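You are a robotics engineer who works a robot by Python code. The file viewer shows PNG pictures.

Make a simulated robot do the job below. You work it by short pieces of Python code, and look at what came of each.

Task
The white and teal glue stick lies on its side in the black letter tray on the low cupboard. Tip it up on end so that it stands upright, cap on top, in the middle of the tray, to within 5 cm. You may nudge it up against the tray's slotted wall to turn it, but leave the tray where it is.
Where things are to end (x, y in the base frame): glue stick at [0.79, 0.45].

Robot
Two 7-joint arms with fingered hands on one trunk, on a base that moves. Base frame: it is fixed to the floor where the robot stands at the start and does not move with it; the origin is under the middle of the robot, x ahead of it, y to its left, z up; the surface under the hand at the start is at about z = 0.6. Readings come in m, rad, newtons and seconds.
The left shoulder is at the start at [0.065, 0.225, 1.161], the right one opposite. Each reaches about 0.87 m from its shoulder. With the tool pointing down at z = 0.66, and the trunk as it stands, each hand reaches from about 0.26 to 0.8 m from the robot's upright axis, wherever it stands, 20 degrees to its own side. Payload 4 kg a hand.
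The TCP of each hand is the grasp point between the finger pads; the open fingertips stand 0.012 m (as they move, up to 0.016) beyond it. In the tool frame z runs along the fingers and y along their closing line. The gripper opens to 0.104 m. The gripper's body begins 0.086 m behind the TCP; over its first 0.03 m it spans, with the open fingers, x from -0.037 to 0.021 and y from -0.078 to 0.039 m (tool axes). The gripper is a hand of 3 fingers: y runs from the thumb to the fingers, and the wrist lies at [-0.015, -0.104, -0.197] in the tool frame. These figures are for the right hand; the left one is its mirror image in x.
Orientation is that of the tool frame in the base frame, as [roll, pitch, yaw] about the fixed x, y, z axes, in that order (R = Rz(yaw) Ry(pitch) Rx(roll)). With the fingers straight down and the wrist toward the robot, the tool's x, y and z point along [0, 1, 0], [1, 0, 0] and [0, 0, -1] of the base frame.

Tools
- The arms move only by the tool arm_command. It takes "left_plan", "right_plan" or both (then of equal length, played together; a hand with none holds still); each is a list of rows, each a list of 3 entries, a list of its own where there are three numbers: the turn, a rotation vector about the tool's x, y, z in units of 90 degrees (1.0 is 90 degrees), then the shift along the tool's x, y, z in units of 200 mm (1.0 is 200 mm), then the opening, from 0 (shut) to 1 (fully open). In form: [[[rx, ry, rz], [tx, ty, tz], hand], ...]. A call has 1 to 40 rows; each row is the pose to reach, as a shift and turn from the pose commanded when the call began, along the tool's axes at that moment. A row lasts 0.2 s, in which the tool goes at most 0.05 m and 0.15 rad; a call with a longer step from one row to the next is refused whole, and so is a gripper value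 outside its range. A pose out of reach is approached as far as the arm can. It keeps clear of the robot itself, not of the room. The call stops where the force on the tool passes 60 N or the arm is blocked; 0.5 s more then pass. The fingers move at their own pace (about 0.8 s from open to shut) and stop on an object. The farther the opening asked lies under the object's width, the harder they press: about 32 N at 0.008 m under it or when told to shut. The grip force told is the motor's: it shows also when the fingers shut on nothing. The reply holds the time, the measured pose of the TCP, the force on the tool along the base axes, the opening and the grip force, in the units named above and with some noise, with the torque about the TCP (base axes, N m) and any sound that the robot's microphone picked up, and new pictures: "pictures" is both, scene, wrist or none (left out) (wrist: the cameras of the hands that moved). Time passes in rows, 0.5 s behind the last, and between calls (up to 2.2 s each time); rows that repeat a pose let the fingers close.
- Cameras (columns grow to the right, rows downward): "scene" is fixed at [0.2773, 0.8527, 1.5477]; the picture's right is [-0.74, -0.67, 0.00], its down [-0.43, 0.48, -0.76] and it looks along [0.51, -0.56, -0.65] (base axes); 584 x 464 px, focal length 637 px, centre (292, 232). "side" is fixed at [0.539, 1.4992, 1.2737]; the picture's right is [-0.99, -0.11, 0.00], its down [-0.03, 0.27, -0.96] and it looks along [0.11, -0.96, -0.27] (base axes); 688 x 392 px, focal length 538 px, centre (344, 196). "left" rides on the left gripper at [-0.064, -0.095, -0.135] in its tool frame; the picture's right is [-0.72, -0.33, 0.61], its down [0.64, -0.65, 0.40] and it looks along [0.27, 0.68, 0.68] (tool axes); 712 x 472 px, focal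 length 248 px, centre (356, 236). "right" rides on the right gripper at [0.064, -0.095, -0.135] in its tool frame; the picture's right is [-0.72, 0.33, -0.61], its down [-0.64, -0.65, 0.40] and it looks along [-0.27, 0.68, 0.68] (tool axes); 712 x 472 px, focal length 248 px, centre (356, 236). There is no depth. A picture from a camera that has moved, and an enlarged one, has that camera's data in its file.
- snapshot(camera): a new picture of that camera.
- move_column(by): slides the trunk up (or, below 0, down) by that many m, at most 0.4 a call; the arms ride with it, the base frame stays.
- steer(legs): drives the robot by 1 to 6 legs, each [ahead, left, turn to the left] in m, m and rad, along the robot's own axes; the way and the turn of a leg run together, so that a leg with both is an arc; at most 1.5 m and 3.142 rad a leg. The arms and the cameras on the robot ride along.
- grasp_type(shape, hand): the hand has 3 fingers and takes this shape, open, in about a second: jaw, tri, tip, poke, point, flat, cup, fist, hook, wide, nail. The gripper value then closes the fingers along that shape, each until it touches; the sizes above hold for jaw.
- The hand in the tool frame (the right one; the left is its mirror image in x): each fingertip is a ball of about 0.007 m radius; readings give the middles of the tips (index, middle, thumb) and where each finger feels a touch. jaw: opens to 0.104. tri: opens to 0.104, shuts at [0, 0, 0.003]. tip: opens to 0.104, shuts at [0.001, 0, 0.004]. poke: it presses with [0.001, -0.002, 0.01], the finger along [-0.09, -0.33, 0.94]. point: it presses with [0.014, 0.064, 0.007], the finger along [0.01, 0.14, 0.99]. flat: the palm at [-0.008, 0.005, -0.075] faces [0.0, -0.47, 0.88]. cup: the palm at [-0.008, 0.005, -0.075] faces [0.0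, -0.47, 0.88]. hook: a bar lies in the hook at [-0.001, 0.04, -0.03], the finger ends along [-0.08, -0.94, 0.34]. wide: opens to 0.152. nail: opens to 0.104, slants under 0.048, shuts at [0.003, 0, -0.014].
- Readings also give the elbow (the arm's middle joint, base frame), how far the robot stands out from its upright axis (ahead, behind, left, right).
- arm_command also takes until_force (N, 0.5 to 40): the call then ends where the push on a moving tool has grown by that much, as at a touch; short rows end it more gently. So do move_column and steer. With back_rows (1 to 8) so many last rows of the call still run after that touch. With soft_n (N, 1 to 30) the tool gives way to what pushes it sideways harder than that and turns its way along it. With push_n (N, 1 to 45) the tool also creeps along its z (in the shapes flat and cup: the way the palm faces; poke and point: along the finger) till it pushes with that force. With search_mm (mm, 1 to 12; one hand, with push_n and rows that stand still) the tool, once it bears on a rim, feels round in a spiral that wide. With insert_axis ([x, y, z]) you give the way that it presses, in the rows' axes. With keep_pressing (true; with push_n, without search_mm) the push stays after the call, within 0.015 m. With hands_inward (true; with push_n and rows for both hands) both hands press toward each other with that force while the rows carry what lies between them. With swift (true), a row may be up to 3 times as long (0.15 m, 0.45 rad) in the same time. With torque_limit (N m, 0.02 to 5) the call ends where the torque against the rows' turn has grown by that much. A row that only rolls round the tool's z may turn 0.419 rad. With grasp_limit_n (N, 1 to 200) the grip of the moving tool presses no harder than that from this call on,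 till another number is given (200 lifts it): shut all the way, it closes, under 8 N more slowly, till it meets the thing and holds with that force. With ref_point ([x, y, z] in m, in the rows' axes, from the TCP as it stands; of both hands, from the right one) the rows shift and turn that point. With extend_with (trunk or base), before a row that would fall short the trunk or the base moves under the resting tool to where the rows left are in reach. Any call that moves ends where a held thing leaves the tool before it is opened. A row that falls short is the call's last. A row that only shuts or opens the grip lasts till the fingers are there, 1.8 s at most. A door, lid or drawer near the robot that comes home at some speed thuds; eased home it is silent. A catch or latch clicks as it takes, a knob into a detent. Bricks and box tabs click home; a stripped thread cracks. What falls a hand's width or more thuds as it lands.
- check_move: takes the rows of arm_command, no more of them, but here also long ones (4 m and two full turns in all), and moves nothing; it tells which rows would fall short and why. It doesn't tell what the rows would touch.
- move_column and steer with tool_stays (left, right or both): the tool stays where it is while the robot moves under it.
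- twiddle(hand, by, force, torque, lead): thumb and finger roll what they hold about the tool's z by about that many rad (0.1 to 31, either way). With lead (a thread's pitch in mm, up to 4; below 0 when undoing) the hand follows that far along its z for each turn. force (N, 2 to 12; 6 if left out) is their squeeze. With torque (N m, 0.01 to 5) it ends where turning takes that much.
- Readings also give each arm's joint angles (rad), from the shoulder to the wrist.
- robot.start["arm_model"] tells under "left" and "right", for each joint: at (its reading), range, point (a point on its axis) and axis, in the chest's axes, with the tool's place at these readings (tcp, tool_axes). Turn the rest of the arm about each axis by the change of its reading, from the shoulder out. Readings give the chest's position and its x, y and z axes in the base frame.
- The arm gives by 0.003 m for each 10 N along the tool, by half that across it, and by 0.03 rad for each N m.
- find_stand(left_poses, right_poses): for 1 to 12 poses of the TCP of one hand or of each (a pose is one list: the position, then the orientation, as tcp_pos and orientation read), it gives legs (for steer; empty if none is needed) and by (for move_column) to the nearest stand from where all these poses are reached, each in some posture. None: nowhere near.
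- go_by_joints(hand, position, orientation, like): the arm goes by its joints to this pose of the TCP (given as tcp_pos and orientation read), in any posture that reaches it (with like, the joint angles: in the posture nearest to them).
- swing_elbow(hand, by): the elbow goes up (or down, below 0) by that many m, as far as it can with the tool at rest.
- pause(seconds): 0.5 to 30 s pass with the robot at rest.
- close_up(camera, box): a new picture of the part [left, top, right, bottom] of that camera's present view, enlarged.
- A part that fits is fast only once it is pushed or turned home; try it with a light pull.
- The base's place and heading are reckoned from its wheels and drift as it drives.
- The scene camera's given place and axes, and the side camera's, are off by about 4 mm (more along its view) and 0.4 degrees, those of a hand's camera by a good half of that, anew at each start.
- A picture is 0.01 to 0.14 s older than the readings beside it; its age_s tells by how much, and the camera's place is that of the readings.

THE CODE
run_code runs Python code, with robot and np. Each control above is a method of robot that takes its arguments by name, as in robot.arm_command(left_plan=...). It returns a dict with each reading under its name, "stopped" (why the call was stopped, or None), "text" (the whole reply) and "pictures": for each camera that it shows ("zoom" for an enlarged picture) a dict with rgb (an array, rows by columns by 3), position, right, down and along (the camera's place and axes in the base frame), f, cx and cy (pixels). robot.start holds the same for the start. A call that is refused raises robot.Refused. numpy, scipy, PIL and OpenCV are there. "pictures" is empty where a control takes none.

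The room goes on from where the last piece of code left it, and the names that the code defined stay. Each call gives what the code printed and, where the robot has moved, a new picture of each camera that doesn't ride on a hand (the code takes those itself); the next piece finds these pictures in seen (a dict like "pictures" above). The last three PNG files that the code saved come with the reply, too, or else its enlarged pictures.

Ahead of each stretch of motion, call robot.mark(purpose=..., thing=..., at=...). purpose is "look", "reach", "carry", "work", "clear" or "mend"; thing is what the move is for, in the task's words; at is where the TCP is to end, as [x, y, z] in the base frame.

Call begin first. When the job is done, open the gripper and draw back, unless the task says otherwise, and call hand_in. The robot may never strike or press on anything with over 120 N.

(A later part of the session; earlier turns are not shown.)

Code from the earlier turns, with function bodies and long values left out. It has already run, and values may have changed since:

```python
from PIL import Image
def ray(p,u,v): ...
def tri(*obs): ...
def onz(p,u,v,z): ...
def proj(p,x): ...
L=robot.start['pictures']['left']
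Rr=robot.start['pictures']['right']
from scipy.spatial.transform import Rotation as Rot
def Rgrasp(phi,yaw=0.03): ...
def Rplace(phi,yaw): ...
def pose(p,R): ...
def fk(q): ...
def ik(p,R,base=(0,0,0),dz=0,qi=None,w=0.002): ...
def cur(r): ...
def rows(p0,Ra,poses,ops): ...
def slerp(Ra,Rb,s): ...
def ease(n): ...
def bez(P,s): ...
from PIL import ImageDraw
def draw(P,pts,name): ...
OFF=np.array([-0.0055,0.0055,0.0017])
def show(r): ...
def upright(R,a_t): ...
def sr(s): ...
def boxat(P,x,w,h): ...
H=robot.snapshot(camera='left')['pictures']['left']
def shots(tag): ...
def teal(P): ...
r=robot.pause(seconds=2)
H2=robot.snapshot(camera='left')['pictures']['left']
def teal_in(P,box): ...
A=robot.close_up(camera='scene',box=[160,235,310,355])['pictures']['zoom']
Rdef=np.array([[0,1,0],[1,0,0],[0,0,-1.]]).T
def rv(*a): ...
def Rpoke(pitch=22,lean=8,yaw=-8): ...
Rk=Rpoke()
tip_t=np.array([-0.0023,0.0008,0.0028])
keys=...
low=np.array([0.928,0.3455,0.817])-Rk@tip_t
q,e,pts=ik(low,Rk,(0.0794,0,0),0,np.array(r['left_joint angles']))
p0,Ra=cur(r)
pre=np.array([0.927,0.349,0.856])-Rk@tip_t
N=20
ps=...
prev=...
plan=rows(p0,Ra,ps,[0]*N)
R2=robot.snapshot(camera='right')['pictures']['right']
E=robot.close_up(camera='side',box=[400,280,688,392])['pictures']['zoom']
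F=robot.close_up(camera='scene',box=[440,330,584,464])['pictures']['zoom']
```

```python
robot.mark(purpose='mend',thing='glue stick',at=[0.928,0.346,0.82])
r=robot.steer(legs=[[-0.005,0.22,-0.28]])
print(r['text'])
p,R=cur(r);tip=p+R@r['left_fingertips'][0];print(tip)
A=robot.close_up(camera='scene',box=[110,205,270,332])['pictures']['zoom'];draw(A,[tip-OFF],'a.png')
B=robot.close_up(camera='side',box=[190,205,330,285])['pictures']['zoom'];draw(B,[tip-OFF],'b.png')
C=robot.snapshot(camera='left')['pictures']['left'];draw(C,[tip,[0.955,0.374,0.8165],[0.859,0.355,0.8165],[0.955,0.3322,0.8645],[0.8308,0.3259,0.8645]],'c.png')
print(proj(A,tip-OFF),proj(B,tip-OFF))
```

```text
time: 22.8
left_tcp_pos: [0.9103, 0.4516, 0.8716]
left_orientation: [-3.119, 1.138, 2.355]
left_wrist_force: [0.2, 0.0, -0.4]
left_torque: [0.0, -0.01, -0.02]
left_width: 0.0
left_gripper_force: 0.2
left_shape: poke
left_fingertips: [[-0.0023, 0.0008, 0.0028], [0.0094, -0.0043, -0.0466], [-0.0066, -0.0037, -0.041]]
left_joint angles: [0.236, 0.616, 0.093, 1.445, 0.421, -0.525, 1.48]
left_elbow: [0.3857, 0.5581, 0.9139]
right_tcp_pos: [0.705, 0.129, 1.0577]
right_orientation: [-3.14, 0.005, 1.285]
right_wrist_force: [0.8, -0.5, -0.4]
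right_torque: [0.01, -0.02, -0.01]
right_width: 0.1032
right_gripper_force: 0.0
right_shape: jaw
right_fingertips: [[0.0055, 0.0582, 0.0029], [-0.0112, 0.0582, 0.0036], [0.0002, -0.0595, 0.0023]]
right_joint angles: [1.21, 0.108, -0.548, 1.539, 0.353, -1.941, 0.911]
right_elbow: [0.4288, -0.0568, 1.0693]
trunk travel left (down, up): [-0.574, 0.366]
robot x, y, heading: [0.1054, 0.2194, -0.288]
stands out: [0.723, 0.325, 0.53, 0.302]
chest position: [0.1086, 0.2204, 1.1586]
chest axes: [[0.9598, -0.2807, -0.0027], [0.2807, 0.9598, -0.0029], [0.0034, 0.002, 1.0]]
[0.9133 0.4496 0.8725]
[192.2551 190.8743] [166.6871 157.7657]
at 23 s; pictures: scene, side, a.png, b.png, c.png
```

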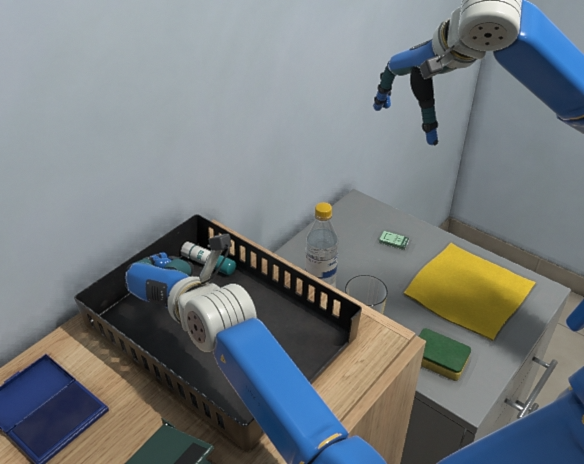

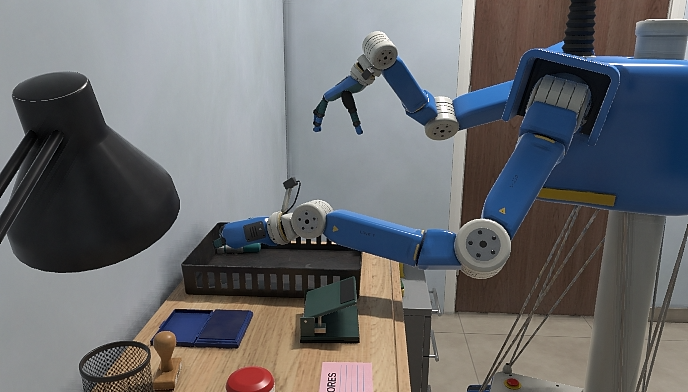

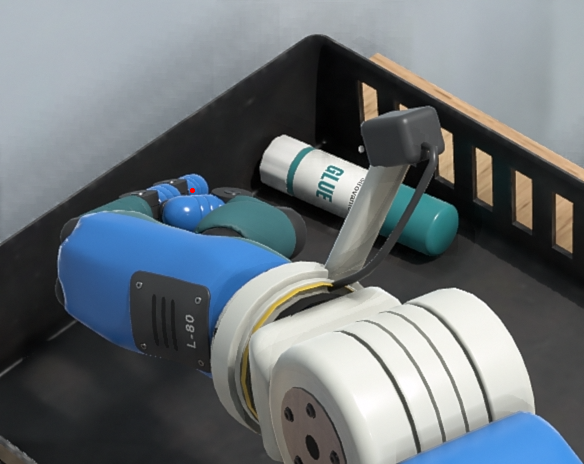

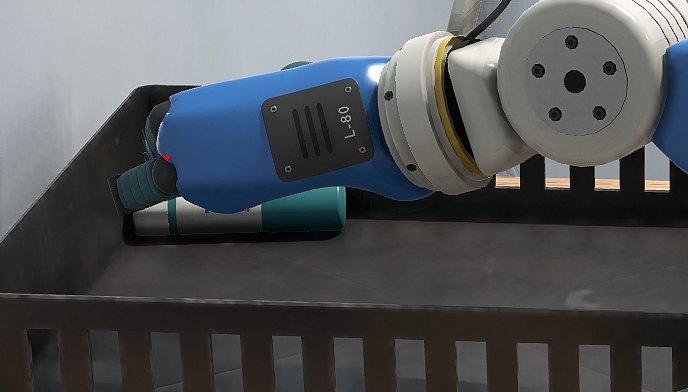

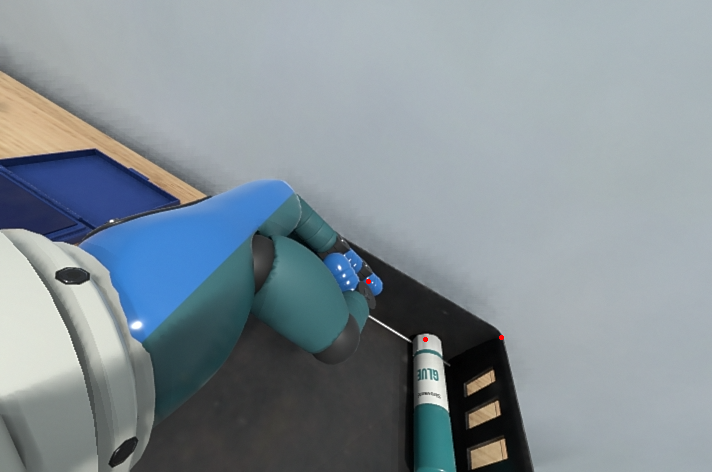

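```python
p0,Ra=cur(r)
pre=np.array([0.924,0.350,0.858])-Rk@tip_t
N=17
ps=[(bez([p0,[0.895,0.43,0.91],[0.915,0.362,0.92],pre],s),slerp(Ra,Rk,0.5*min(1,s*1.1)+0.5*min(1,(i+1)/N*1.1))) for i,s in enumerate(ease(N))]
prev=(p0,Ra);mx=0
for p,R in ps:
    st=np.linalg.norm(Rot.from_matrix(prev[1].T@R).as_rotvec());mx=max(mx,st)
    print(p,'cam',p+R@keys['cam'],'pip',p+R@[0.012,0.035,-0.02],round(st,3));prev=(p,R)
plan=rows(p0,Ra,ps,[0]*N)
t=robot.check_move(left_plan=plan+rows(p0,Ra,[(low,Rk),([0.92,0.39,0.82],Rk),([0.885,0.425,0.82],Rk)],[0]*3))['text'];print(t)
if t.startswith('every') and mx<0.15:
    robot.mark(purpose='mend',thing='glue stick',at=list(map(float,low)))
    r=robot.arm_command(left_plan=plan,pictures='both');show(r)
    p,R=cur(r);tip=p+R@r['left_fingertips'][0];print(tip)
    A=robot.close_up(camera='scene',box=[150,180,290,291])['pictures']['zoom'];draw(A,[tip-OFF],'a.png')
    B=robot.close_up(camera='side',box=[190,190,320,264])['pictures']['zoom'];draw(B,[tip-OFF],'b.png')
    C=robot.close_up(camera='left',box=[290,200,500,340])['pictures']['zoom'];draw(C,[tip,[0.955,0.374,0.8165],[0.859,0.355,0.8165],[0.955,0.3322,0.8645],[0.8308,0.3259,0.8645],[0.928,0.3455,0.817]],'c.png')
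    print(proj(A,tip-OFF),proj(B,tip-OFF))
```

```text
[0.9099 0.4509 0.8727] cam [0.7758 0.4535 0.9884] pip [0.92   0.4917 0.8715] 0.046
[0.9087 0.4489 0.8759] cam [0.7747 0.4494 0.9916] pip [0.92   0.4894 0.8767] 0.058
[0.9072 0.4454 0.8805] cam [0.7731 0.4434 0.9961] pip [0.9198 0.4854 0.8838] 0.068
[0.9058 0.4401 0.8859] cam [0.7715 0.4353 1.0012] pip [0.9199 0.4793 0.8919] 0.077
[0.9049 0.433  0.8915] cam [0.7702 0.4252 1.0062] pip [0.9206 0.471  0.9004] 0.085
[0.9047 0.4242 0.8966] cam [0.7695 0.4133 1.0104] pip [0.922  0.4607 0.9084] 0.09
[0.9054 0.414  0.9004] cam [0.7695 0.4    1.0131] pip [0.9243 0.4486 0.9151] 0.094
[0.9069 0.4031 0.9025] cam [0.7702 0.386  1.0137] pip [0.9273 0.4354 0.92  ] 0.097
[0.909  0.3921 0.9023] cam [0.7713 0.3721 1.0119] pip [0.9309 0.4217 0.9226] 0.098
[0.9115 0.3817 0.8999] cam [0.7728 0.3591 1.0075] pip [0.9347 0.4085 0.9225] 0.097
[0.9142 0.3726 0.8952] cam [0.7742 0.3476 1.0008] pip [0.9385 0.3964 0.92  ] 0.094
[0.9167 0.3653 0.8888] cam [0.7755 0.3381 0.9921] pip [0.942  0.3859 0.9153] 0.09
[0.9188 0.3598 0.8812] cam [0.7764 0.331  0.9823] pip [0.9449 0.3774 0.9091] 0.085
[0.9205 0.3562 0.8734] cam [0.777  0.326  0.9726] pip [0.9471 0.3711 0.9024] 0.072
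[0.9217 0.3541 0.8665] cam [0.7776 0.3233 0.9647] pip [0.9485 0.3675 0.896 ] 0.039
[0.9224 0.3531 0.8617] cam [0.778  0.322  0.9593] pip [0.9493 0.3658 0.8914] 0.018
[0.9226 0.3528 0.86  ] cam [0.7782 0.3217 0.9576] pip [0.9496 0.3655 0.8896] 0.0
every row is in reach
left fingertips at the last pose, as now bent (base frame): [[0.886, 0.421, 0.818], [0.865, 0.442, 0.861], [0.866, 0.426, 0.858]]
time: 26.4
left_tcp_pos: [0.9217, 0.3518, 0.8612]
left_orientation: [2.756, 0.136, 1.43]
left_wrist_force: [-0.1, 0.4, -0.6]
left_torque: [0.02, 0.01, 0.02]
left_width: 0.0
left_gripper_force: 0.0
left_shape: poke
left_fingertips: [[-0.0023, 0.0008, 0.0028], [0.0094, -0.0043, -0.0466], [-0.0066, -0.0037, -0.041]]
left_joint angles: [0.593, 0.88, -0.504, 1.379, 0.482, -0.679, 0.801]
left_elbow: [0.4758, 0.571, 1.005]
left joints allow a turn about the tool's z of: [0.349, -2.094]
[0.9231 0.349  0.8592]
[238.308  209.5139] [233.399  198.7297]
at 26 s; pictures: scene, side, a.png, b.png, c.png
```

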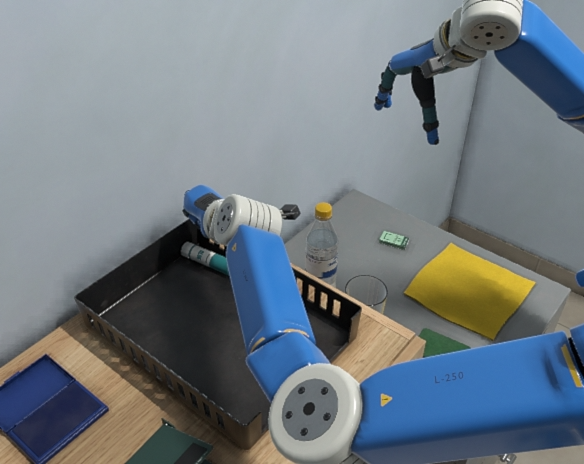

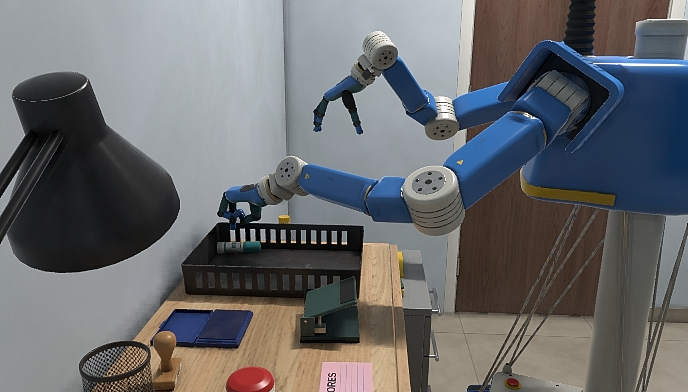

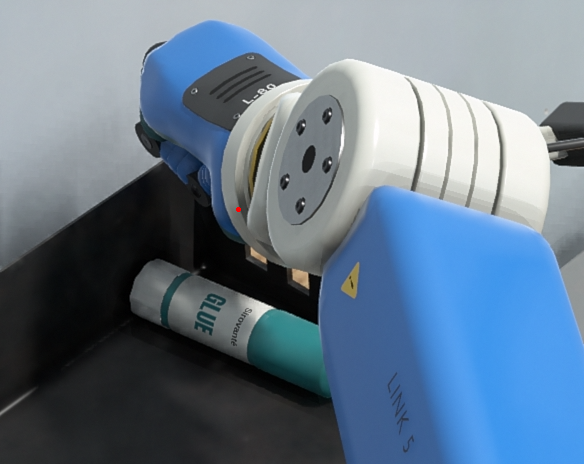

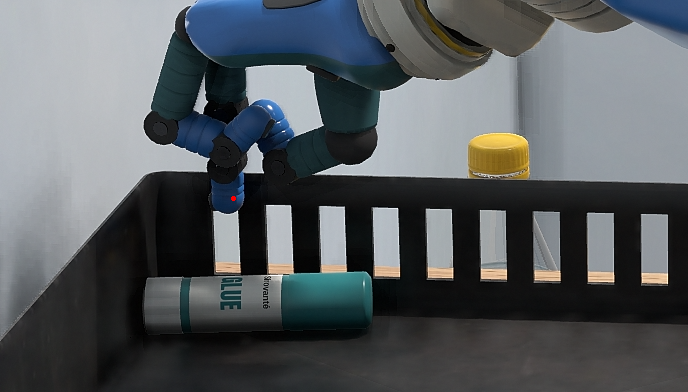

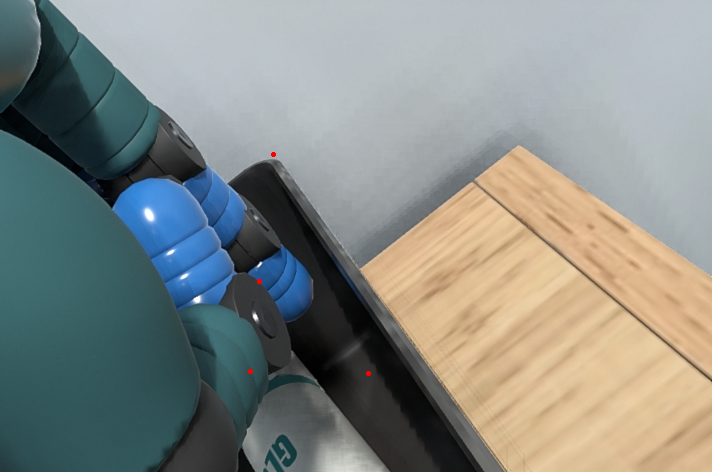

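```python
C=robot.close_up(camera='left',box=[330,235,470,355])['pictures']['zoom']
im=Image.fromarray(np.clip((C['rgb']/255.)**0.6*255,0,255).astype(np.uint8));d=ImageDraw.Draw(im)
def line(P,a,b,col): d.line([tuple(proj(P,a)),tuple(proj(P,b))],fill=col)
for y in (0.330,0.335): line(C,[0.95,y+0.001,0.8645],[0.85,y-0.004,0.8645],(255,0,0))
for y in (0.335,0.345,0.355): line(C,[0.95,y+0.001,0.8035],[0.85,y-0.004,0.8035],(0,255,0))
im.save('c.png')
print(C['f'],C['cx'],C['cy'],C['position'])
C0=robot.close_up(camera='left',box=[290,200,500,340])['pictures']['zoom']
print('tip',onz(C0,283,291,0.859))
for u,v in [(283,175),(400,325),(478,455)]: print('wall',onz(C0,u,v,0.8645))
for u,v in [(294,353),(386,470)]: print('stick edge',onz(C0,u,v,0.8205))
print('ends',onz(C0,250,371,0.8165))
```

```text
973.8 182.9 3.9 [0.7769 0.3189 0.9584]
tip [0.9159 0.3453 0.859 ]
wall [0.9442 0.3326 0.8645]
wall [0.8819 0.3283 0.8645]
wall [0.8538 0.3288 0.8645]
stick edge [0.9455 0.3595 0.8205]
stick edge [0.8993 0.3511 0.8205]
ends [0.9551 0.374  0.8165]
at 26 s; pictures: c.png
```

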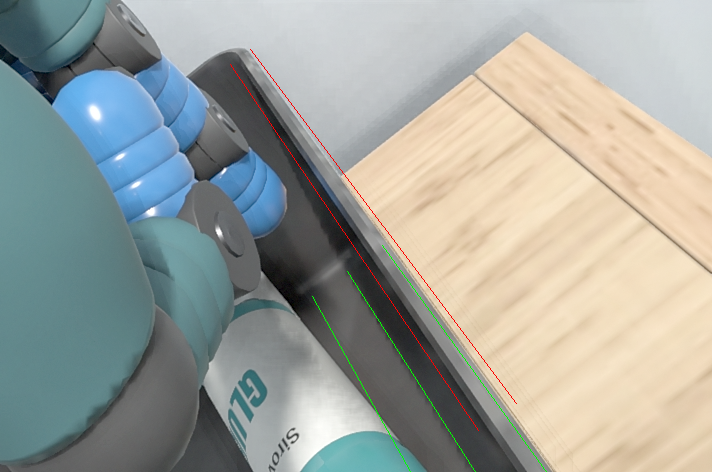

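```python
p0,Ra=cur(r)
low=np.array([0.921,0.3465,0.8205])-Rk@tip_t
ps=[(bez([p0,[low[0],low[1],0.845],low],s),slerp(Ra,Rk,s)) for s in np.arange(1,9)/8]
robot.mark(purpose='mend',thing='glue stick',at=list(map(float,low)))
r=robot.arm_command(left_plan=rows(p0,Ra,ps,[0]*8),until_force=5);show(r)
p,R=cur(r);tip=p+R@r['left_fingertips'][0];print(tip)
A=robot.close_up(camera='scene',box=[150,195,270,291])['pictures']['zoom'];draw(A,[tip-OFF],'a.png')
B=robot.close_up(camera='side',box=[200,205,314,270])['pictures']['zoom'];draw(B,[tip-OFF],'b.png')
C=robot.close_up(camera='left',box=[290,200,500,340])['pictures']['zoom'];draw(C,[tip],'c.png')
```

```text
time: 28.4
left_tcp_pos: [0.9192, 0.3496, 0.822]
left_orientation: [2.76, 0.14, 1.431]
left_wrist_force: [-0.7, 0.9, -0.3]
left_torque: [0.0, 0.0, 0.0]
left_width: 0.0
left_gripper_force: 0.0
left_shape: poke
left_fingertips: [[-0.0023, 0.0008, 0.0028], [0.0094, -0.0043, -0.0466], [-0.0066, -0.0037, -0.041]]
left_joint angles: [0.564, 0.824, -0.51, 1.312, 0.422, -0.611, 0.808]
left_elbow: [0.4719, 0.562, 0.9894]
left joints allow a turn about the tool's z of: [0.349, -1.92]
[0.9206 0.3468 0.82  ]
at 28 s; pictures: scene, side, a.png, b.png, c.png
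```

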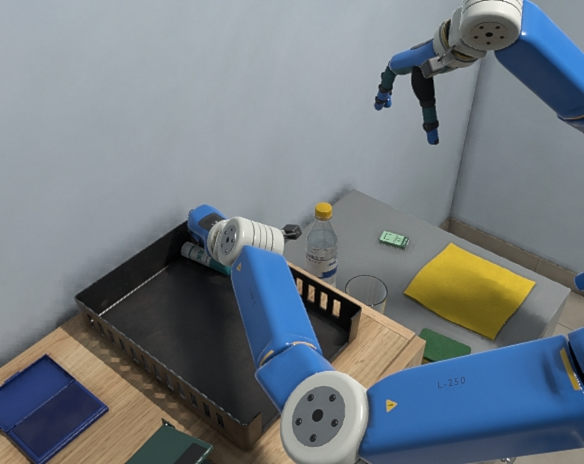

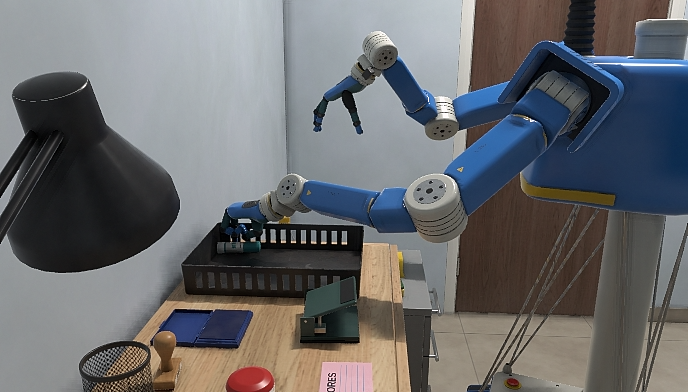

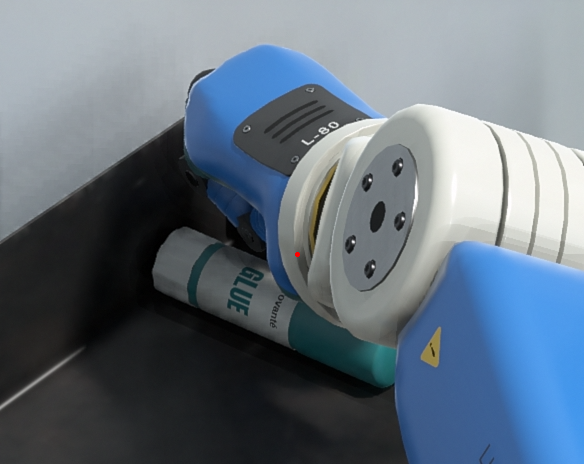

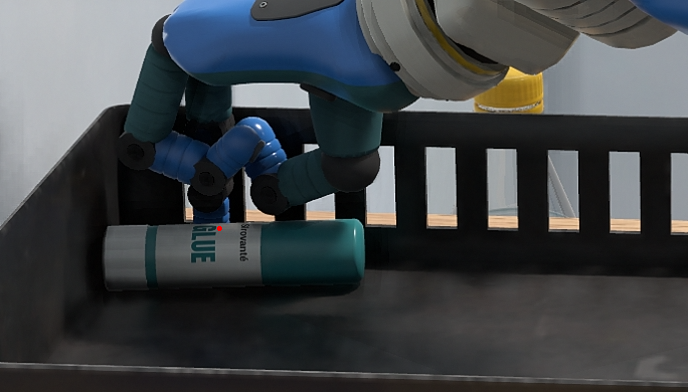

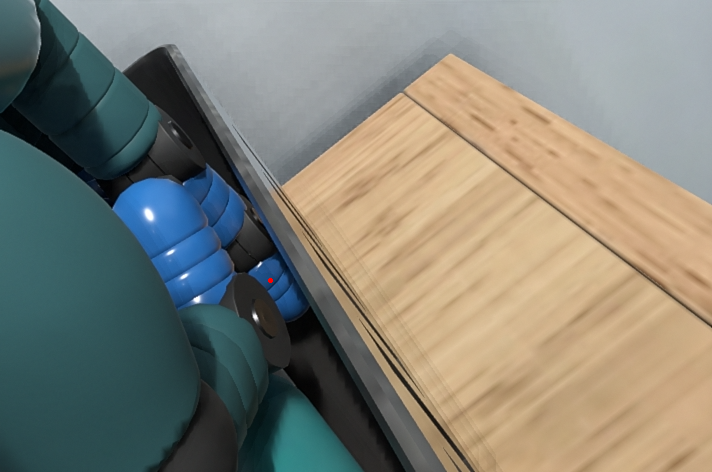

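```python
p0,Ra=cur(r)
c0=np.array([0.858,0.355])
def arc(th,rad=0.060,off=0.019,z=0.8203):
    t=np.radians(th);xy=c0+rad*np.array([np.cos(t),np.sin(t)])+off*np.array([np.sin(t),-np.cos(t)])
    return np.array([xy[0],xy[1],z])
print(arc(11),arc(25),arc(45),arc(85))
def karc(th):
    R=Rpoke(np.interp(th,[11,35,80],[22,19,8]),np.interp(th,[11,85],[8,2]),-8)
    return arc(th)-R@tip_t,R
ps=[karc(t) for t in np.linspace(13,45,9)]
robot.mark(purpose='mend',thing='glue stick',at=list(map(float,karc(85)[0])))
r=robot.arm_command(left_plan=rows(p0,Ra,ps,[0]*len(ps)),until_force=7);show(r)
p,R=cur(r);tip=p+R@r['left_fingertips'][0];print(tip)
A=robot.close_up(camera='scene',box=[140,205,260,301])['pictures']['zoom'];draw(A,[tip-OFF],'a.png')
B=robot.close_up(camera='side',box=[195,210,309,275])['pictures']['zoom'];draw(B,[tip-OFF],'b.png')
C=robot.close_up(camera='left',box=[290,220,530,380])['pictures']['zoom'];draw(C,[tip],'c.png')
```

```text
[0.9205 0.3478 0.8203] [0.9204 0.3631 0.8203] [0.9139 0.384  0.8203] [0.8822 0.4131 0.8203]
time: 30.6
left_tcp_pos: [0.9121, 0.3855, 0.8216]
left_orientation: [2.847, 0.094, 1.433]
left_wrist_force: [0.0, 0.5, -0.7]
left_torque: [-0.01, -0.02, 0.02]
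left_width: 0.0
left_gripper_force: 0.0
left_shape: poke
left_fingertips: [[-0.0023, 0.0008, 0.0028], [0.0094, -0.0043, -0.0466], [-0.0066, -0.0037, -0.041]]
left_joint angles: [0.579, 0.916, -0.552, 1.314, 0.597, -0.66, 0.703]
left_elbow: [0.474, 0.5795, 1.0117]
left joints allow a turn about the tool's z of: [0.349, -1.92]
[0.9133 0.3828 0.8194]
at 31 s; pictures: scene, side, a.png, b.png, c.png
```

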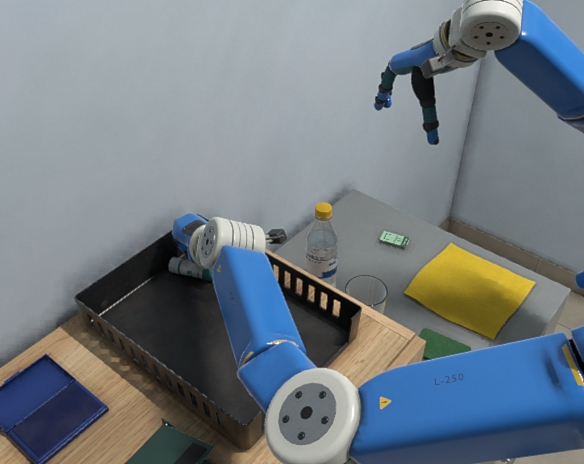

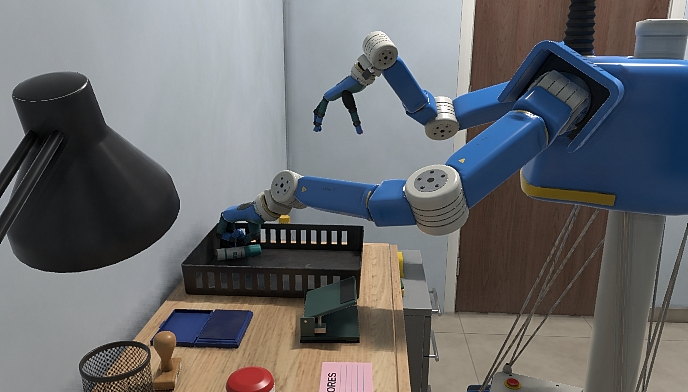

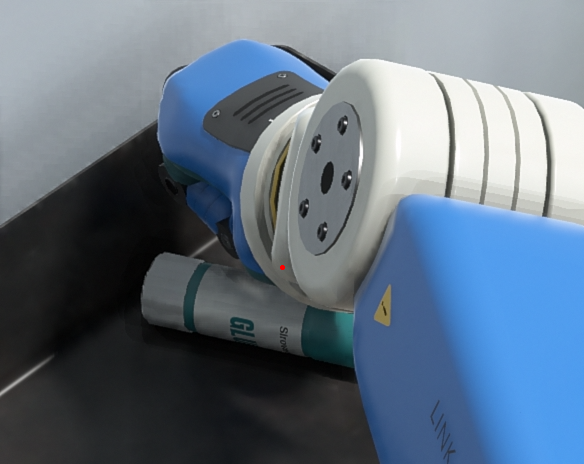

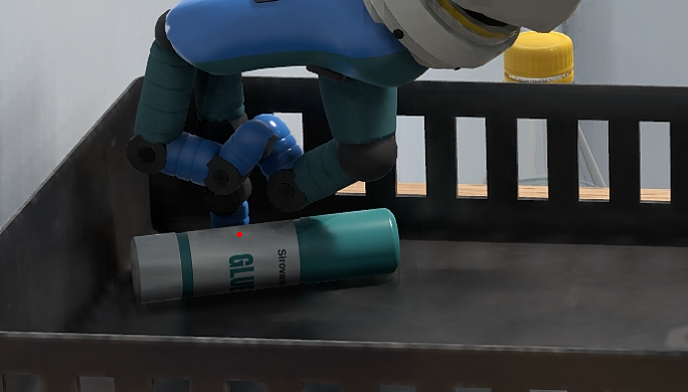

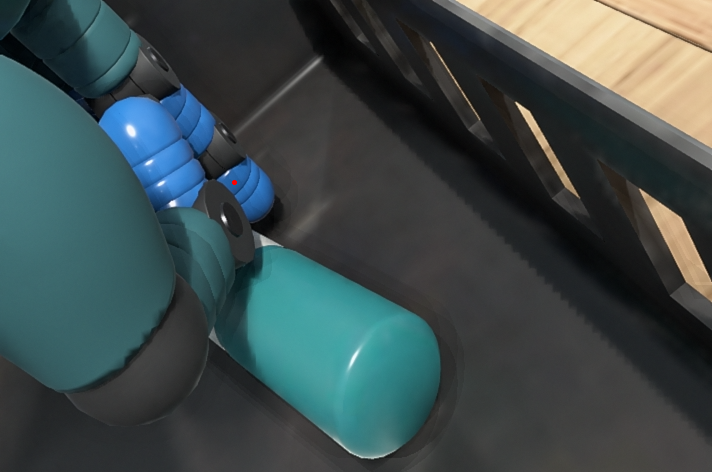

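```python
b=tri((A,152,287),(B,136,269));s=tri((A,307,335),(B,297,252));print(b,s)
b=b[0]+OFF;s=s[0]+OFF;d=(b-s)/np.linalg.norm(b-s);print(b,s,np.degrees(np.arctan2(d[1],d[0])),'cap',b-0.096*d,'cap by hand cam',onz(C,392,385,0.8165))
print('tip along from base',(b-tip)@d,'side',np.cross(d,tip-b)[2])
```

```text
(array([0.9469, 0.413 , 0.8164]), [0.0005, 0.0005]) (array([0.8904, 0.3928, 0.8169]), [0.0017, 0.0017])
[0.9414 0.4185 0.8181] [0.8849 0.3983 0.8186] 19.6610761441736 cap [0.851  0.3862 0.8189] cap by hand cam [0.8494 0.3743 0.8165]
tip along from base 0.03843726583501693 side -0.02419627668751524
at 31 s; pictures: none, as the robot has not moved
```

```python
def outline(P,b,c,off,col,im):
    d=ImageDraw.Draw(im);a=(c-b)/np.linalg.norm(c-b)
    u=np.cross(a,[0.3,0.2,1.] if abs(a[2])<.7 else [1,0,0.]);u/=np.linalg.norm(u);v=np.cross(a,u)
    for e in (b,b+a*0.06,c):
        pts=[tuple(proj(P,e-off+0.012*(np.cos(t)*u+np.sin(t)*v))) for t in np.linspace(0,2*np.pi,40)];d.line(pts,fill=col)
    n=np.cross(a,b-off-P['position']);n/=np.linalg.norm(n)
    for sg in (1,-1): d.line([tuple(proj(P,b-off+sg*0.012*n)),tuple(proj(P,c-off+sg*0.012*n))],fill=col)
def ov(P,b,c,off,name,g=0.7):
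    im=Image.fromarray(np.clip((P['rgb']/255.)**g*255,0,255).astype(np.uint8));outline(P,np.array(b),np.array(c),off,(255,0,0),im);im.save(name)
bb=onz(B,138,269,0.8152)+OFF;cc=onz(B,396,239,0.8152)+OFF;print(bb,cc,np.linalg.norm(bb-cc),np.degrees(np.arctan2(*(bb-cc)[1::-1])),onz(A,154,287,0.8152)+OFF)
ov(A,bb,cc,OFF,'a.png');ov(B,bb,cc,OFF,'b.png');ov(C,bb,cc,np.zeros(3),'c.png')
```

```text
[0.9424 0.4147 0.8169] [0.8547 0.3743 0.8169] 0.09660699497239296 24.721017881217364 [0.9413 0.4175 0.8169]
at 31 s; pictures: a.png, b.png, c.png
```

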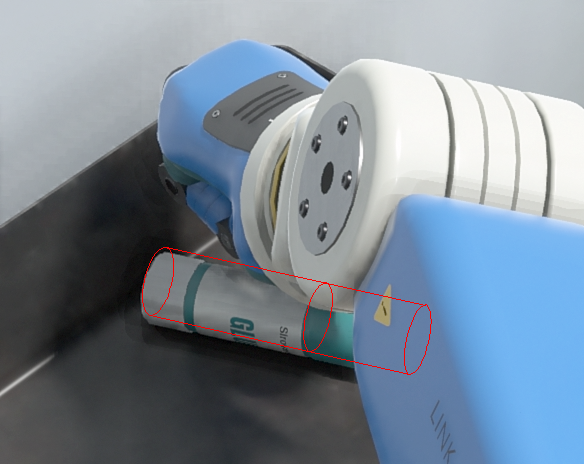

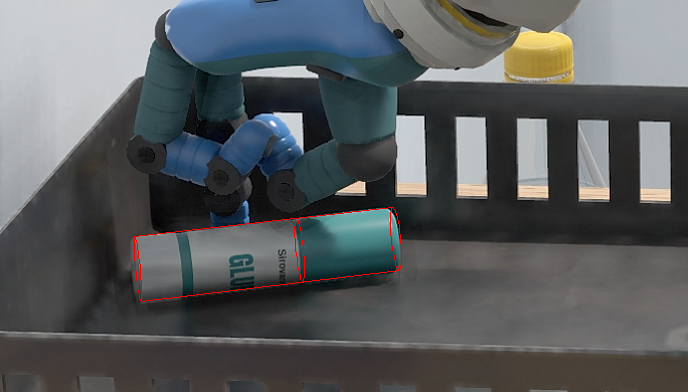

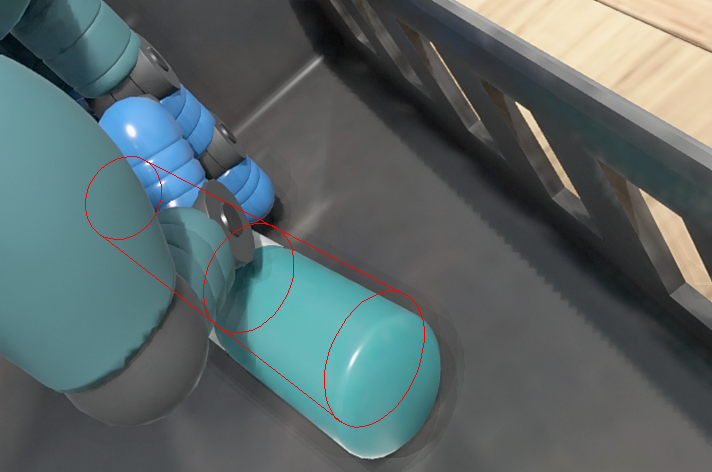

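```python
p0,Ra=cur(r)
way=[(np.array([0.9205,0.3825,0.820]),Rpoke(17,6,0)),(np.array([0.927,0.385,0.820]),Rpoke(17,6,7))]
x=np.array([0.927,0.385,0.820]);n=12
for i in range(n):
    th=np.radians(25+35*(i+.5)/n-8);x=x+0.056/n*np.array([-np.sin(th),np.cos(th),0])
    f=(i+1)/n
    way.append((x.copy(),Rpoke(np.interp(f,[0,.3,1],[17,16,7]),np.interp(f,[0,1],[6,2]),np.interp(f,[0,.15,.4,1],[7,10,8,-6]))))
ps=[(t-R@tip_t,R) for t,R in way]
prev=Ra
for (t,R) in way: print(t,np.round(np.linalg.norm(Rot.from_matrix(prev.T@R).as_rotvec()),3), 'pip',t-R@tip_t+R@[0.012,0.035,-0.02]);prev=R
robot.mark(purpose='mend',thing='glue stick',at=list(map(float,ps[-1][0])))
r=robot.arm_command(left_plan=rows(p0,Ra,ps,[0]*len(ps)),until_force=7);show(r)
p,R=cur(r);tip=p+R@r['left_fingertips'][0];print(tip)
A=robot.close_up(camera='scene',box=[140,220,260,316])['pictures']['zoom'];draw(A,[tip-OFF],'a.png')
B=robot.close_up(camera='side',box=[195,210,309,275])['pictures']['zoom'];draw(B,[tip-OFF],'b.png')
C=robot.close_up(camera='left',box=[290,220,560,400])['pictures']['zoom'];draw(C,[tip],'c.png')
```

```text
[0.9205 0.3825 0.82  ] 0.138 pip [0.9465 0.4    0.8501]
[0.927 0.385 0.82 ] 0.122 pip [0.9507 0.4056 0.8501]
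[0.9255 0.3894 0.82  ] 0.03 pip [0.9488 0.4105 0.8501]
[0.9238 0.3938 0.82  ] 0.022 pip [0.9468 0.4152 0.8501]
[0.9219 0.398  0.82  ] 0.014 pip [0.9453 0.419  0.8501]
[0.9198 0.4022 0.82  ] 0.017 pip [0.9438 0.4228 0.8499]
[0.9174 0.4062 0.82  ] 0.026 pip [0.9424 0.4263 0.8495]
[0.9149 0.4101 0.82  ] 0.04 pip [0.9411 0.4292 0.849 ]
[0.9121 0.4139 0.82  ] 0.04 pip [0.9396 0.4319 0.8486]
[0.9092 0.4175 0.82  ] 0.04 pip [0.9378 0.4344 0.8482]
[0.9061 0.421  0.82  ] 0.04 pip [0.9358 0.4367 0.8477]
[0.9028 0.4243 0.82  ] 0.04 pip [0.9335 0.4388 0.8472]
[0.8994 0.4275 0.82  ] 0.04 pip [0.931  0.4407 0.8468]
[0.8958 0.4304 0.82  ] 0.04 pip [0.9284 0.4423 0.8463]
time: 34.1
left_tcp_pos: [0.8956, 0.4336, 0.8244]
left_orientation: [3.023, 0.036, 1.461]
left_wrist_force: [-0.1, 0.6, 0.5]
left_torque: [-0.07, 0.0, 0.0]
left_width: 0.0
left_gripper_force: 0.0
left_shape: poke
left_fingertips: [[-0.0023, 0.0008, 0.0028], [0.0094, -0.0043, -0.0466], [-0.0066, -0.0037, -0.041]]
left_joint angles: [0.6, 0.986, -0.531, 1.292, 0.798, -0.838, 0.524]
left_elbow: [0.4732, 0.5942, 1.0309]
left joints allow a turn about the tool's z of: [1.047, -1.745]
[0.8965 0.4311 0.8218]
at 34 s; pictures: scene, side, a.png, b.png, c.png
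```

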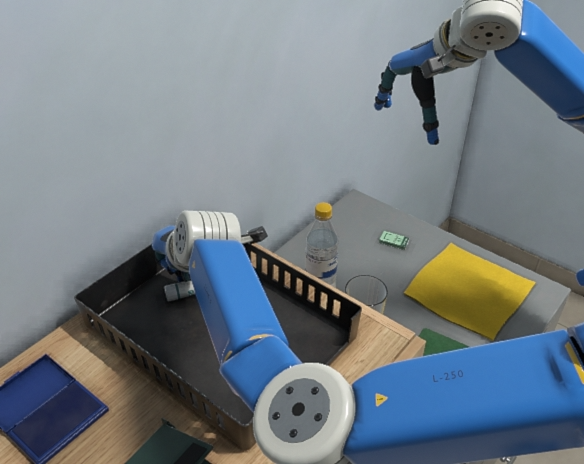

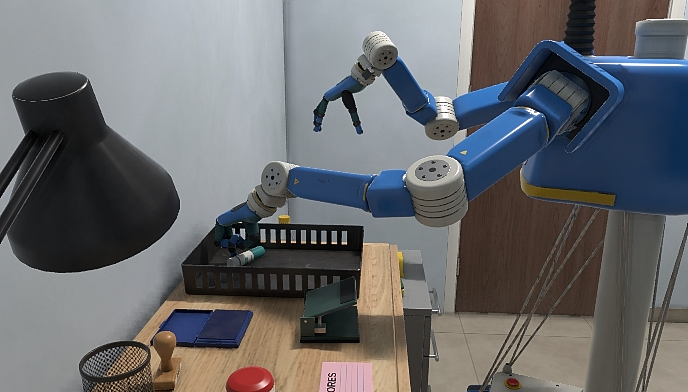

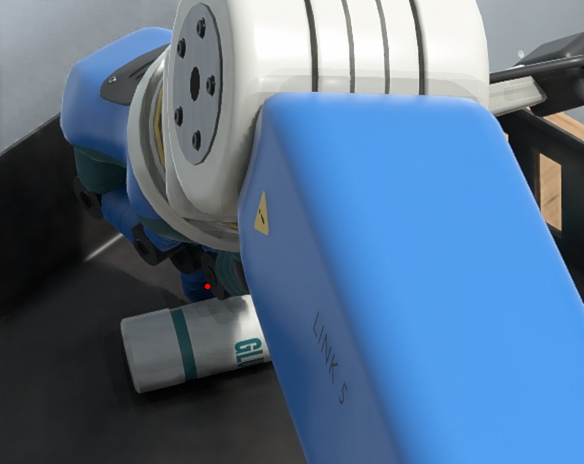

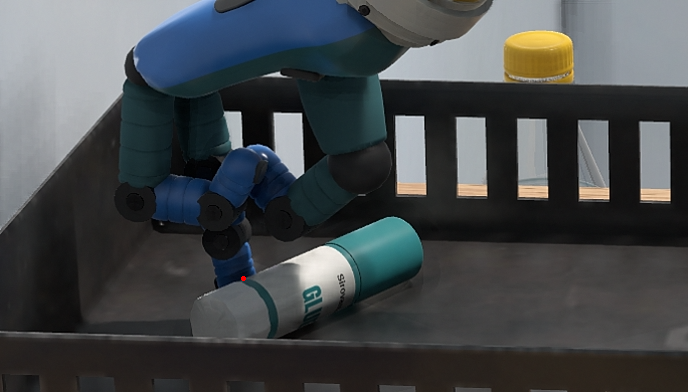

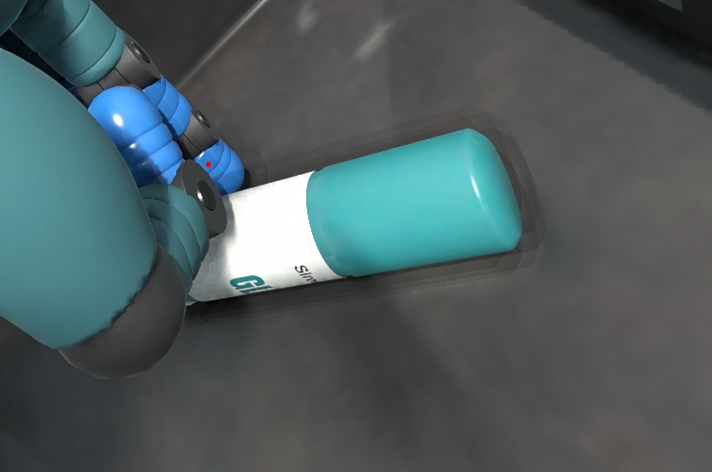

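```python
print(tri((A,130,356),(B,210,322)))
bb=onz(A,130,356,0.8148)+OFF;cc=onz(B,398,246,0.8148)+OFF
print(bb,onz(B,210,322,0.8148)+OFF,cc,np.linalg.norm(bb-cc),np.degrees(np.arctan2(*(bb-cc)[1::-1])))
# hand camera: axis from the two outline edges
def edge_plane(P,a,b):
    o,d1=ray(P,*a);_,d2=ray(P,*b);n=np.cross(d1,d2);return o,n/np.linalg.norm(n)
o,n1=edge_plane(C,(230,194),(465,129));o,n2=edge_plane(C,(200,301),(505,251))
def axis_on(P,e1,e2,z):
    o,n1=edge_plane(P,*e1);o,n2=edge_plane(P,*e2)
    if n1@n2<0:n2=-n2
    n=n1+n2;n/=np.linalg.norm(n);d=np.cross(n,[0,0,1]);d/=np.linalg.norm(d)
    m=onz(P,*((np.array(e1).mean(0)+np.array(e2).mean(0))/2),z)
    h=np.array([n[0],n[1],0]);m=m-h*((m-o)@n)/(h@n)
    return m,np.degrees(np.arctan2(d[1],d[0]))%180,0.012/np.sin(np.arccos(n1@n2)/2),np.linalg.norm(np.cross(m-o,d))
print(axis_on(C,[(230,194),(465,129)],[(200,301),(505,251)],0.8165))
print(axis_on(A,[(125,318),(245,294)],[(140,392),(268,362)],0.8148))
ov(A,bb,cc,OFF,'a.png');ov(B,bb,cc,OFF,'b.png');ov(C,bb,cc,np.zeros(3),'c.png')
```

```text
(array([0.9017, 0.461 , 0.8165]), [0.0021, 0.0021])
[0.8948 0.4663 0.8165] [0.9002 0.4594 0.8165] [0.8523 0.3802 0.8165] 0.09604443871847755 63.73390107032626
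(array([0.8606, 0.4092, 0.8165]), np.float64(61.19069857197786), np.float64(0.14056628149051117), np.float64(0.1462457618937493))
(array([0.8897, 0.4423, 0.8148]), np.float64(59.554775674560574), np.float64(0.6460107723714117), np.float64(1.0385950978731011))
at 34 s; pictures: a.png, b.png, c.png
```

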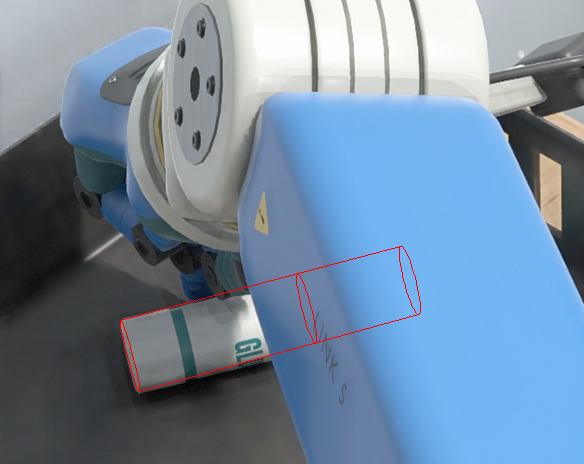

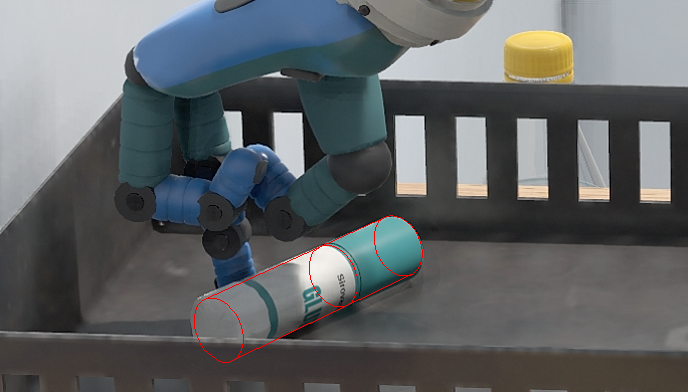

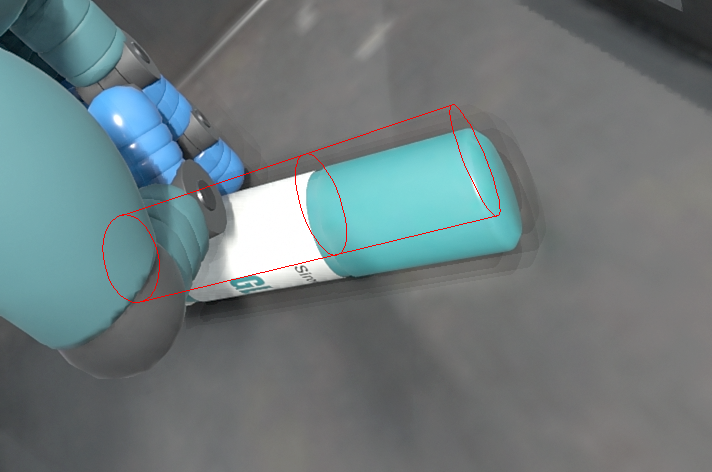

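```python
p0,Ra=cur(r)
phi2=np.radians(8);th=np.radians(61.5)
Rg2=Rgrasp(phi2,th-np.pi/2)
g2=np.array([0.866,0.414,0.8175])
pre=g2+[0,0,0.048]
N=8
ps=[(bez([p0,p0+[0.006,-0.004,0.025],pre+[0.012,0.005,0.003],pre],s),slerp(Ra,Rg2,np.clip((s-0.1)/0.9,0,1))) for s in ease(N)]
prev=Ra
for p,R in ps: print(p,np.round(np.linalg.norm(Rot.from_matrix(prev.T@R).as_rotvec()),3));prev=R
Rp2=Rplace(phi2,np.radians(55))
plan=rows(p0,Ra,ps,[0]*N)
t=robot.check_move(left_plan=plan+rows(p0,Ra,[(g2,Rg2),([0.85,0.425,0.89],slerp(Rg2,Rp2,0.3)),([0.81,0.44,0.90],slerp(Rg2,Rp2,0.7)),([0.79,0.449,0.861],Rp2)],[0]*4))['text'];print(t)
print(np.degrees(np.linalg.norm(Rot.from_matrix(Rg2.T@Rp2).as_rotvec())))
if t.startswith('every'):
    robot.mark(purpose='reach',thing='glue stick',at=list(map(float,g2)))
    r=robot.arm_command(left_plan=plan)
    r=robot.grasp_type(shape='jaw',hand='left');show(r)
    p,R=cur(r);tips=[p+R@t for t in r['left_fingertips']];print(np.array(tips))
    A=robot.close_up(camera='scene',box=[130,215,280,335])['pictures']['zoom'];draw(A,[t-OFF for t in tips],'a.png')
    B=robot.close_up(camera='side',box=[190,200,320,274])['pictures']['zoom'];draw(B,[t-OFF for t in tips],'b.png')
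    C=robot.close_up(camera='left',box=[290,190,560,400])['pictures']['zoom'];draw(C,tips+[g2],'c.png')
```

```text
[0.8962 0.433  0.8276] 0.0
[0.8964 0.4313 0.8356] 0.027
[0.8937 0.4282 0.8458] 0.078
[0.8875 0.4242 0.8555] 0.089
[0.8796 0.42   0.8622] 0.089
[0.8723 0.4167 0.8653] 0.078
[0.8676 0.4147 0.8658] 0.055
[0.866  0.414  0.8655] 0.021
every row is in reach
left fingertips at the last pose, as now bent (base frame): [[0.793, 0.448, 0.861], [0.749, 0.473, 0.858], [0.756, 0.469, 0.872]]
116.32091387145589
time: 36.9
left_tcp_pos: [0.8671, 0.4139, 0.8649]
left_orientation: [-3.137, -0.143, 1.075]
left_wrist_force: [0.3, -0.5, -0.7]
left_torque: [-0.01, -0.01, 0.0]
left_width: 0.0969
left_gripper_force: 0.0
left_shape: jaw
left_fingertips: [[-0.0054, 0.0576, 0.0028], [0.0119, 0.0549, 0.0046], [0.0002, -0.0557, 0.0032]]
left_joint angles: [0.686, 1.073, -0.593, 1.396, 1.023, -0.979, 0.105]
left_elbow: [0.4825, 0.6046, 1.0625]
[[0.9154 0.3822 0.8611]
 [0.9213 0.3988 0.8618]
 [0.8184 0.4409 0.862 ]]
at 37 s; pictures: scene, side, a.png, b.png, c.png
```

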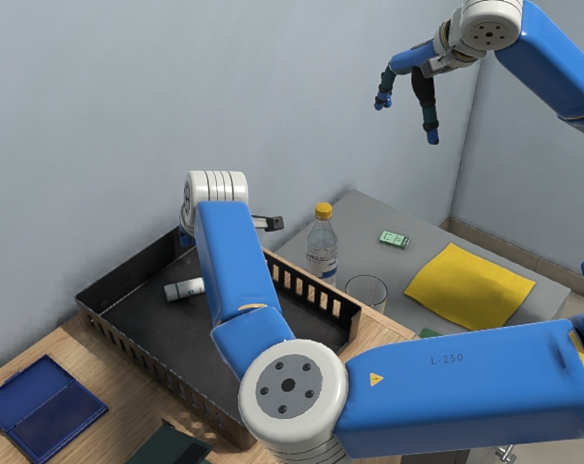

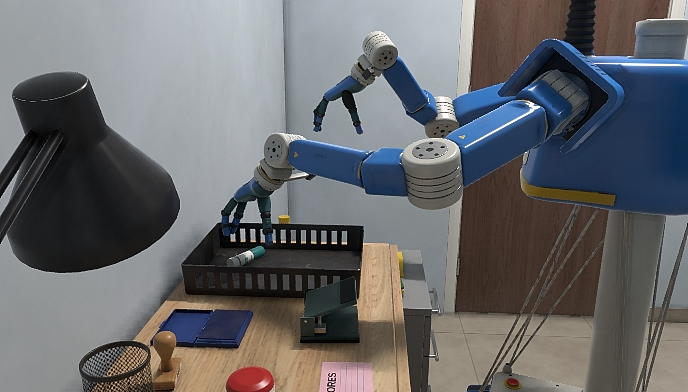

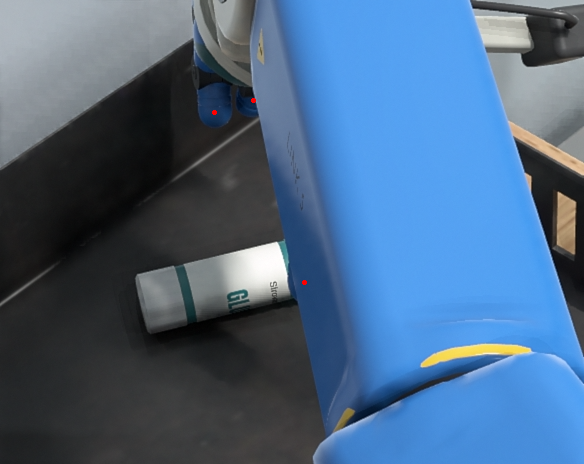

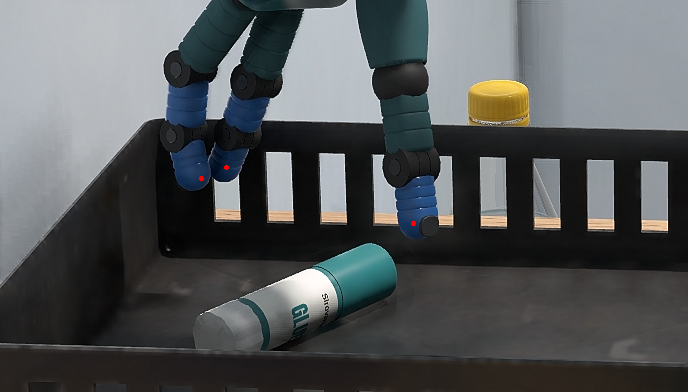

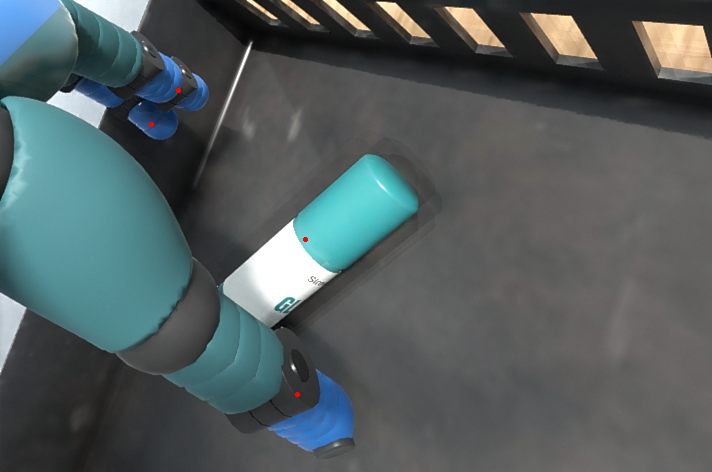

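```python
print(axis_on(C,[(225,284),(364,156)],[(274,325),(416,213)],0.8155))
print('seam',onz(C,318,246,0.8155),'cap end',onz(C,394,183,0.8155))
p0,Ra=cur(r)
g2=np.array([0.8655,0.414,0.8175])
ps=[(p0+(g2-p0)*s,slerp(Ra,Rg2,s)) for s in ease(8)]
ops=list(np.interp(np.arange(8),[0,4,7],[0.8,0.45,0.40]))
robot.mark(purpose='reach',thing='glue stick',at=list(map(float,g2)))
r=robot.arm_command(left_plan=rows(p0,Ra,ps,ops),grasp_limit_n=4);show(r)
p,R=cur(r);tips=[p+R@t for t in r['left_fingertips']];print(np.array(tips))
A=robot.close_up(camera='scene',box=[140,235,250,322])['pictures']['zoom'];draw(A,[t-OFF for t in tips],'a.png')
B=robot.close_up(camera='side',box=[195,215,309,280])['pictures']['zoom'];draw(B,[t-OFF for t in tips],'b.png')
C=robot.close_up(camera='left',box=[290,200,500,370])['pictures']['zoom'];draw(C,tips+[p],'c.png')
```

```text
(array([0.8613, 0.4133, 0.8155]), np.float64(61.64822880765728), np.float64(0.17844624389633487), np.float64(0.19598090568748028))
seam [0.8614 0.4143 0.8155] cap end [0.8438 0.3825 0.8155]
time: 39.3
left_tcp_pos: [0.8653, 0.4124, 0.8177]
left_orientation: [3.138, -0.139, 1.078]
left_wrist_force: [-0.3, 0.6, 1.5]
left_torque: [-0.02, -0.02, -0.01]
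left_width: 0.0416
left_gripper_force: 0.0
left_shape: jaw
left_fingertips: [[-0.0061, 0.0268, 0.0042], [0.0108, 0.0287, 0.003], [0.0002, -0.0283, 0.0034]]
left_touch: [[-0.0092, 0.0273, 0.0117], -, -]
left_joint angles: [0.646, 1.033, -0.635, 1.346, 0.991, -0.88, 0.103]
left_elbow: [0.4805, 0.6011, 1.0453]
left joints allow a turn about the tool's z of: [1.047, -2.269]
[[0.8863 0.3949 0.8128]
 [0.8958 0.4086 0.8163]
 [0.8407 0.4264 0.8143]]
at 39 s; pictures: scene, side, a.png, b.png, c.png
```

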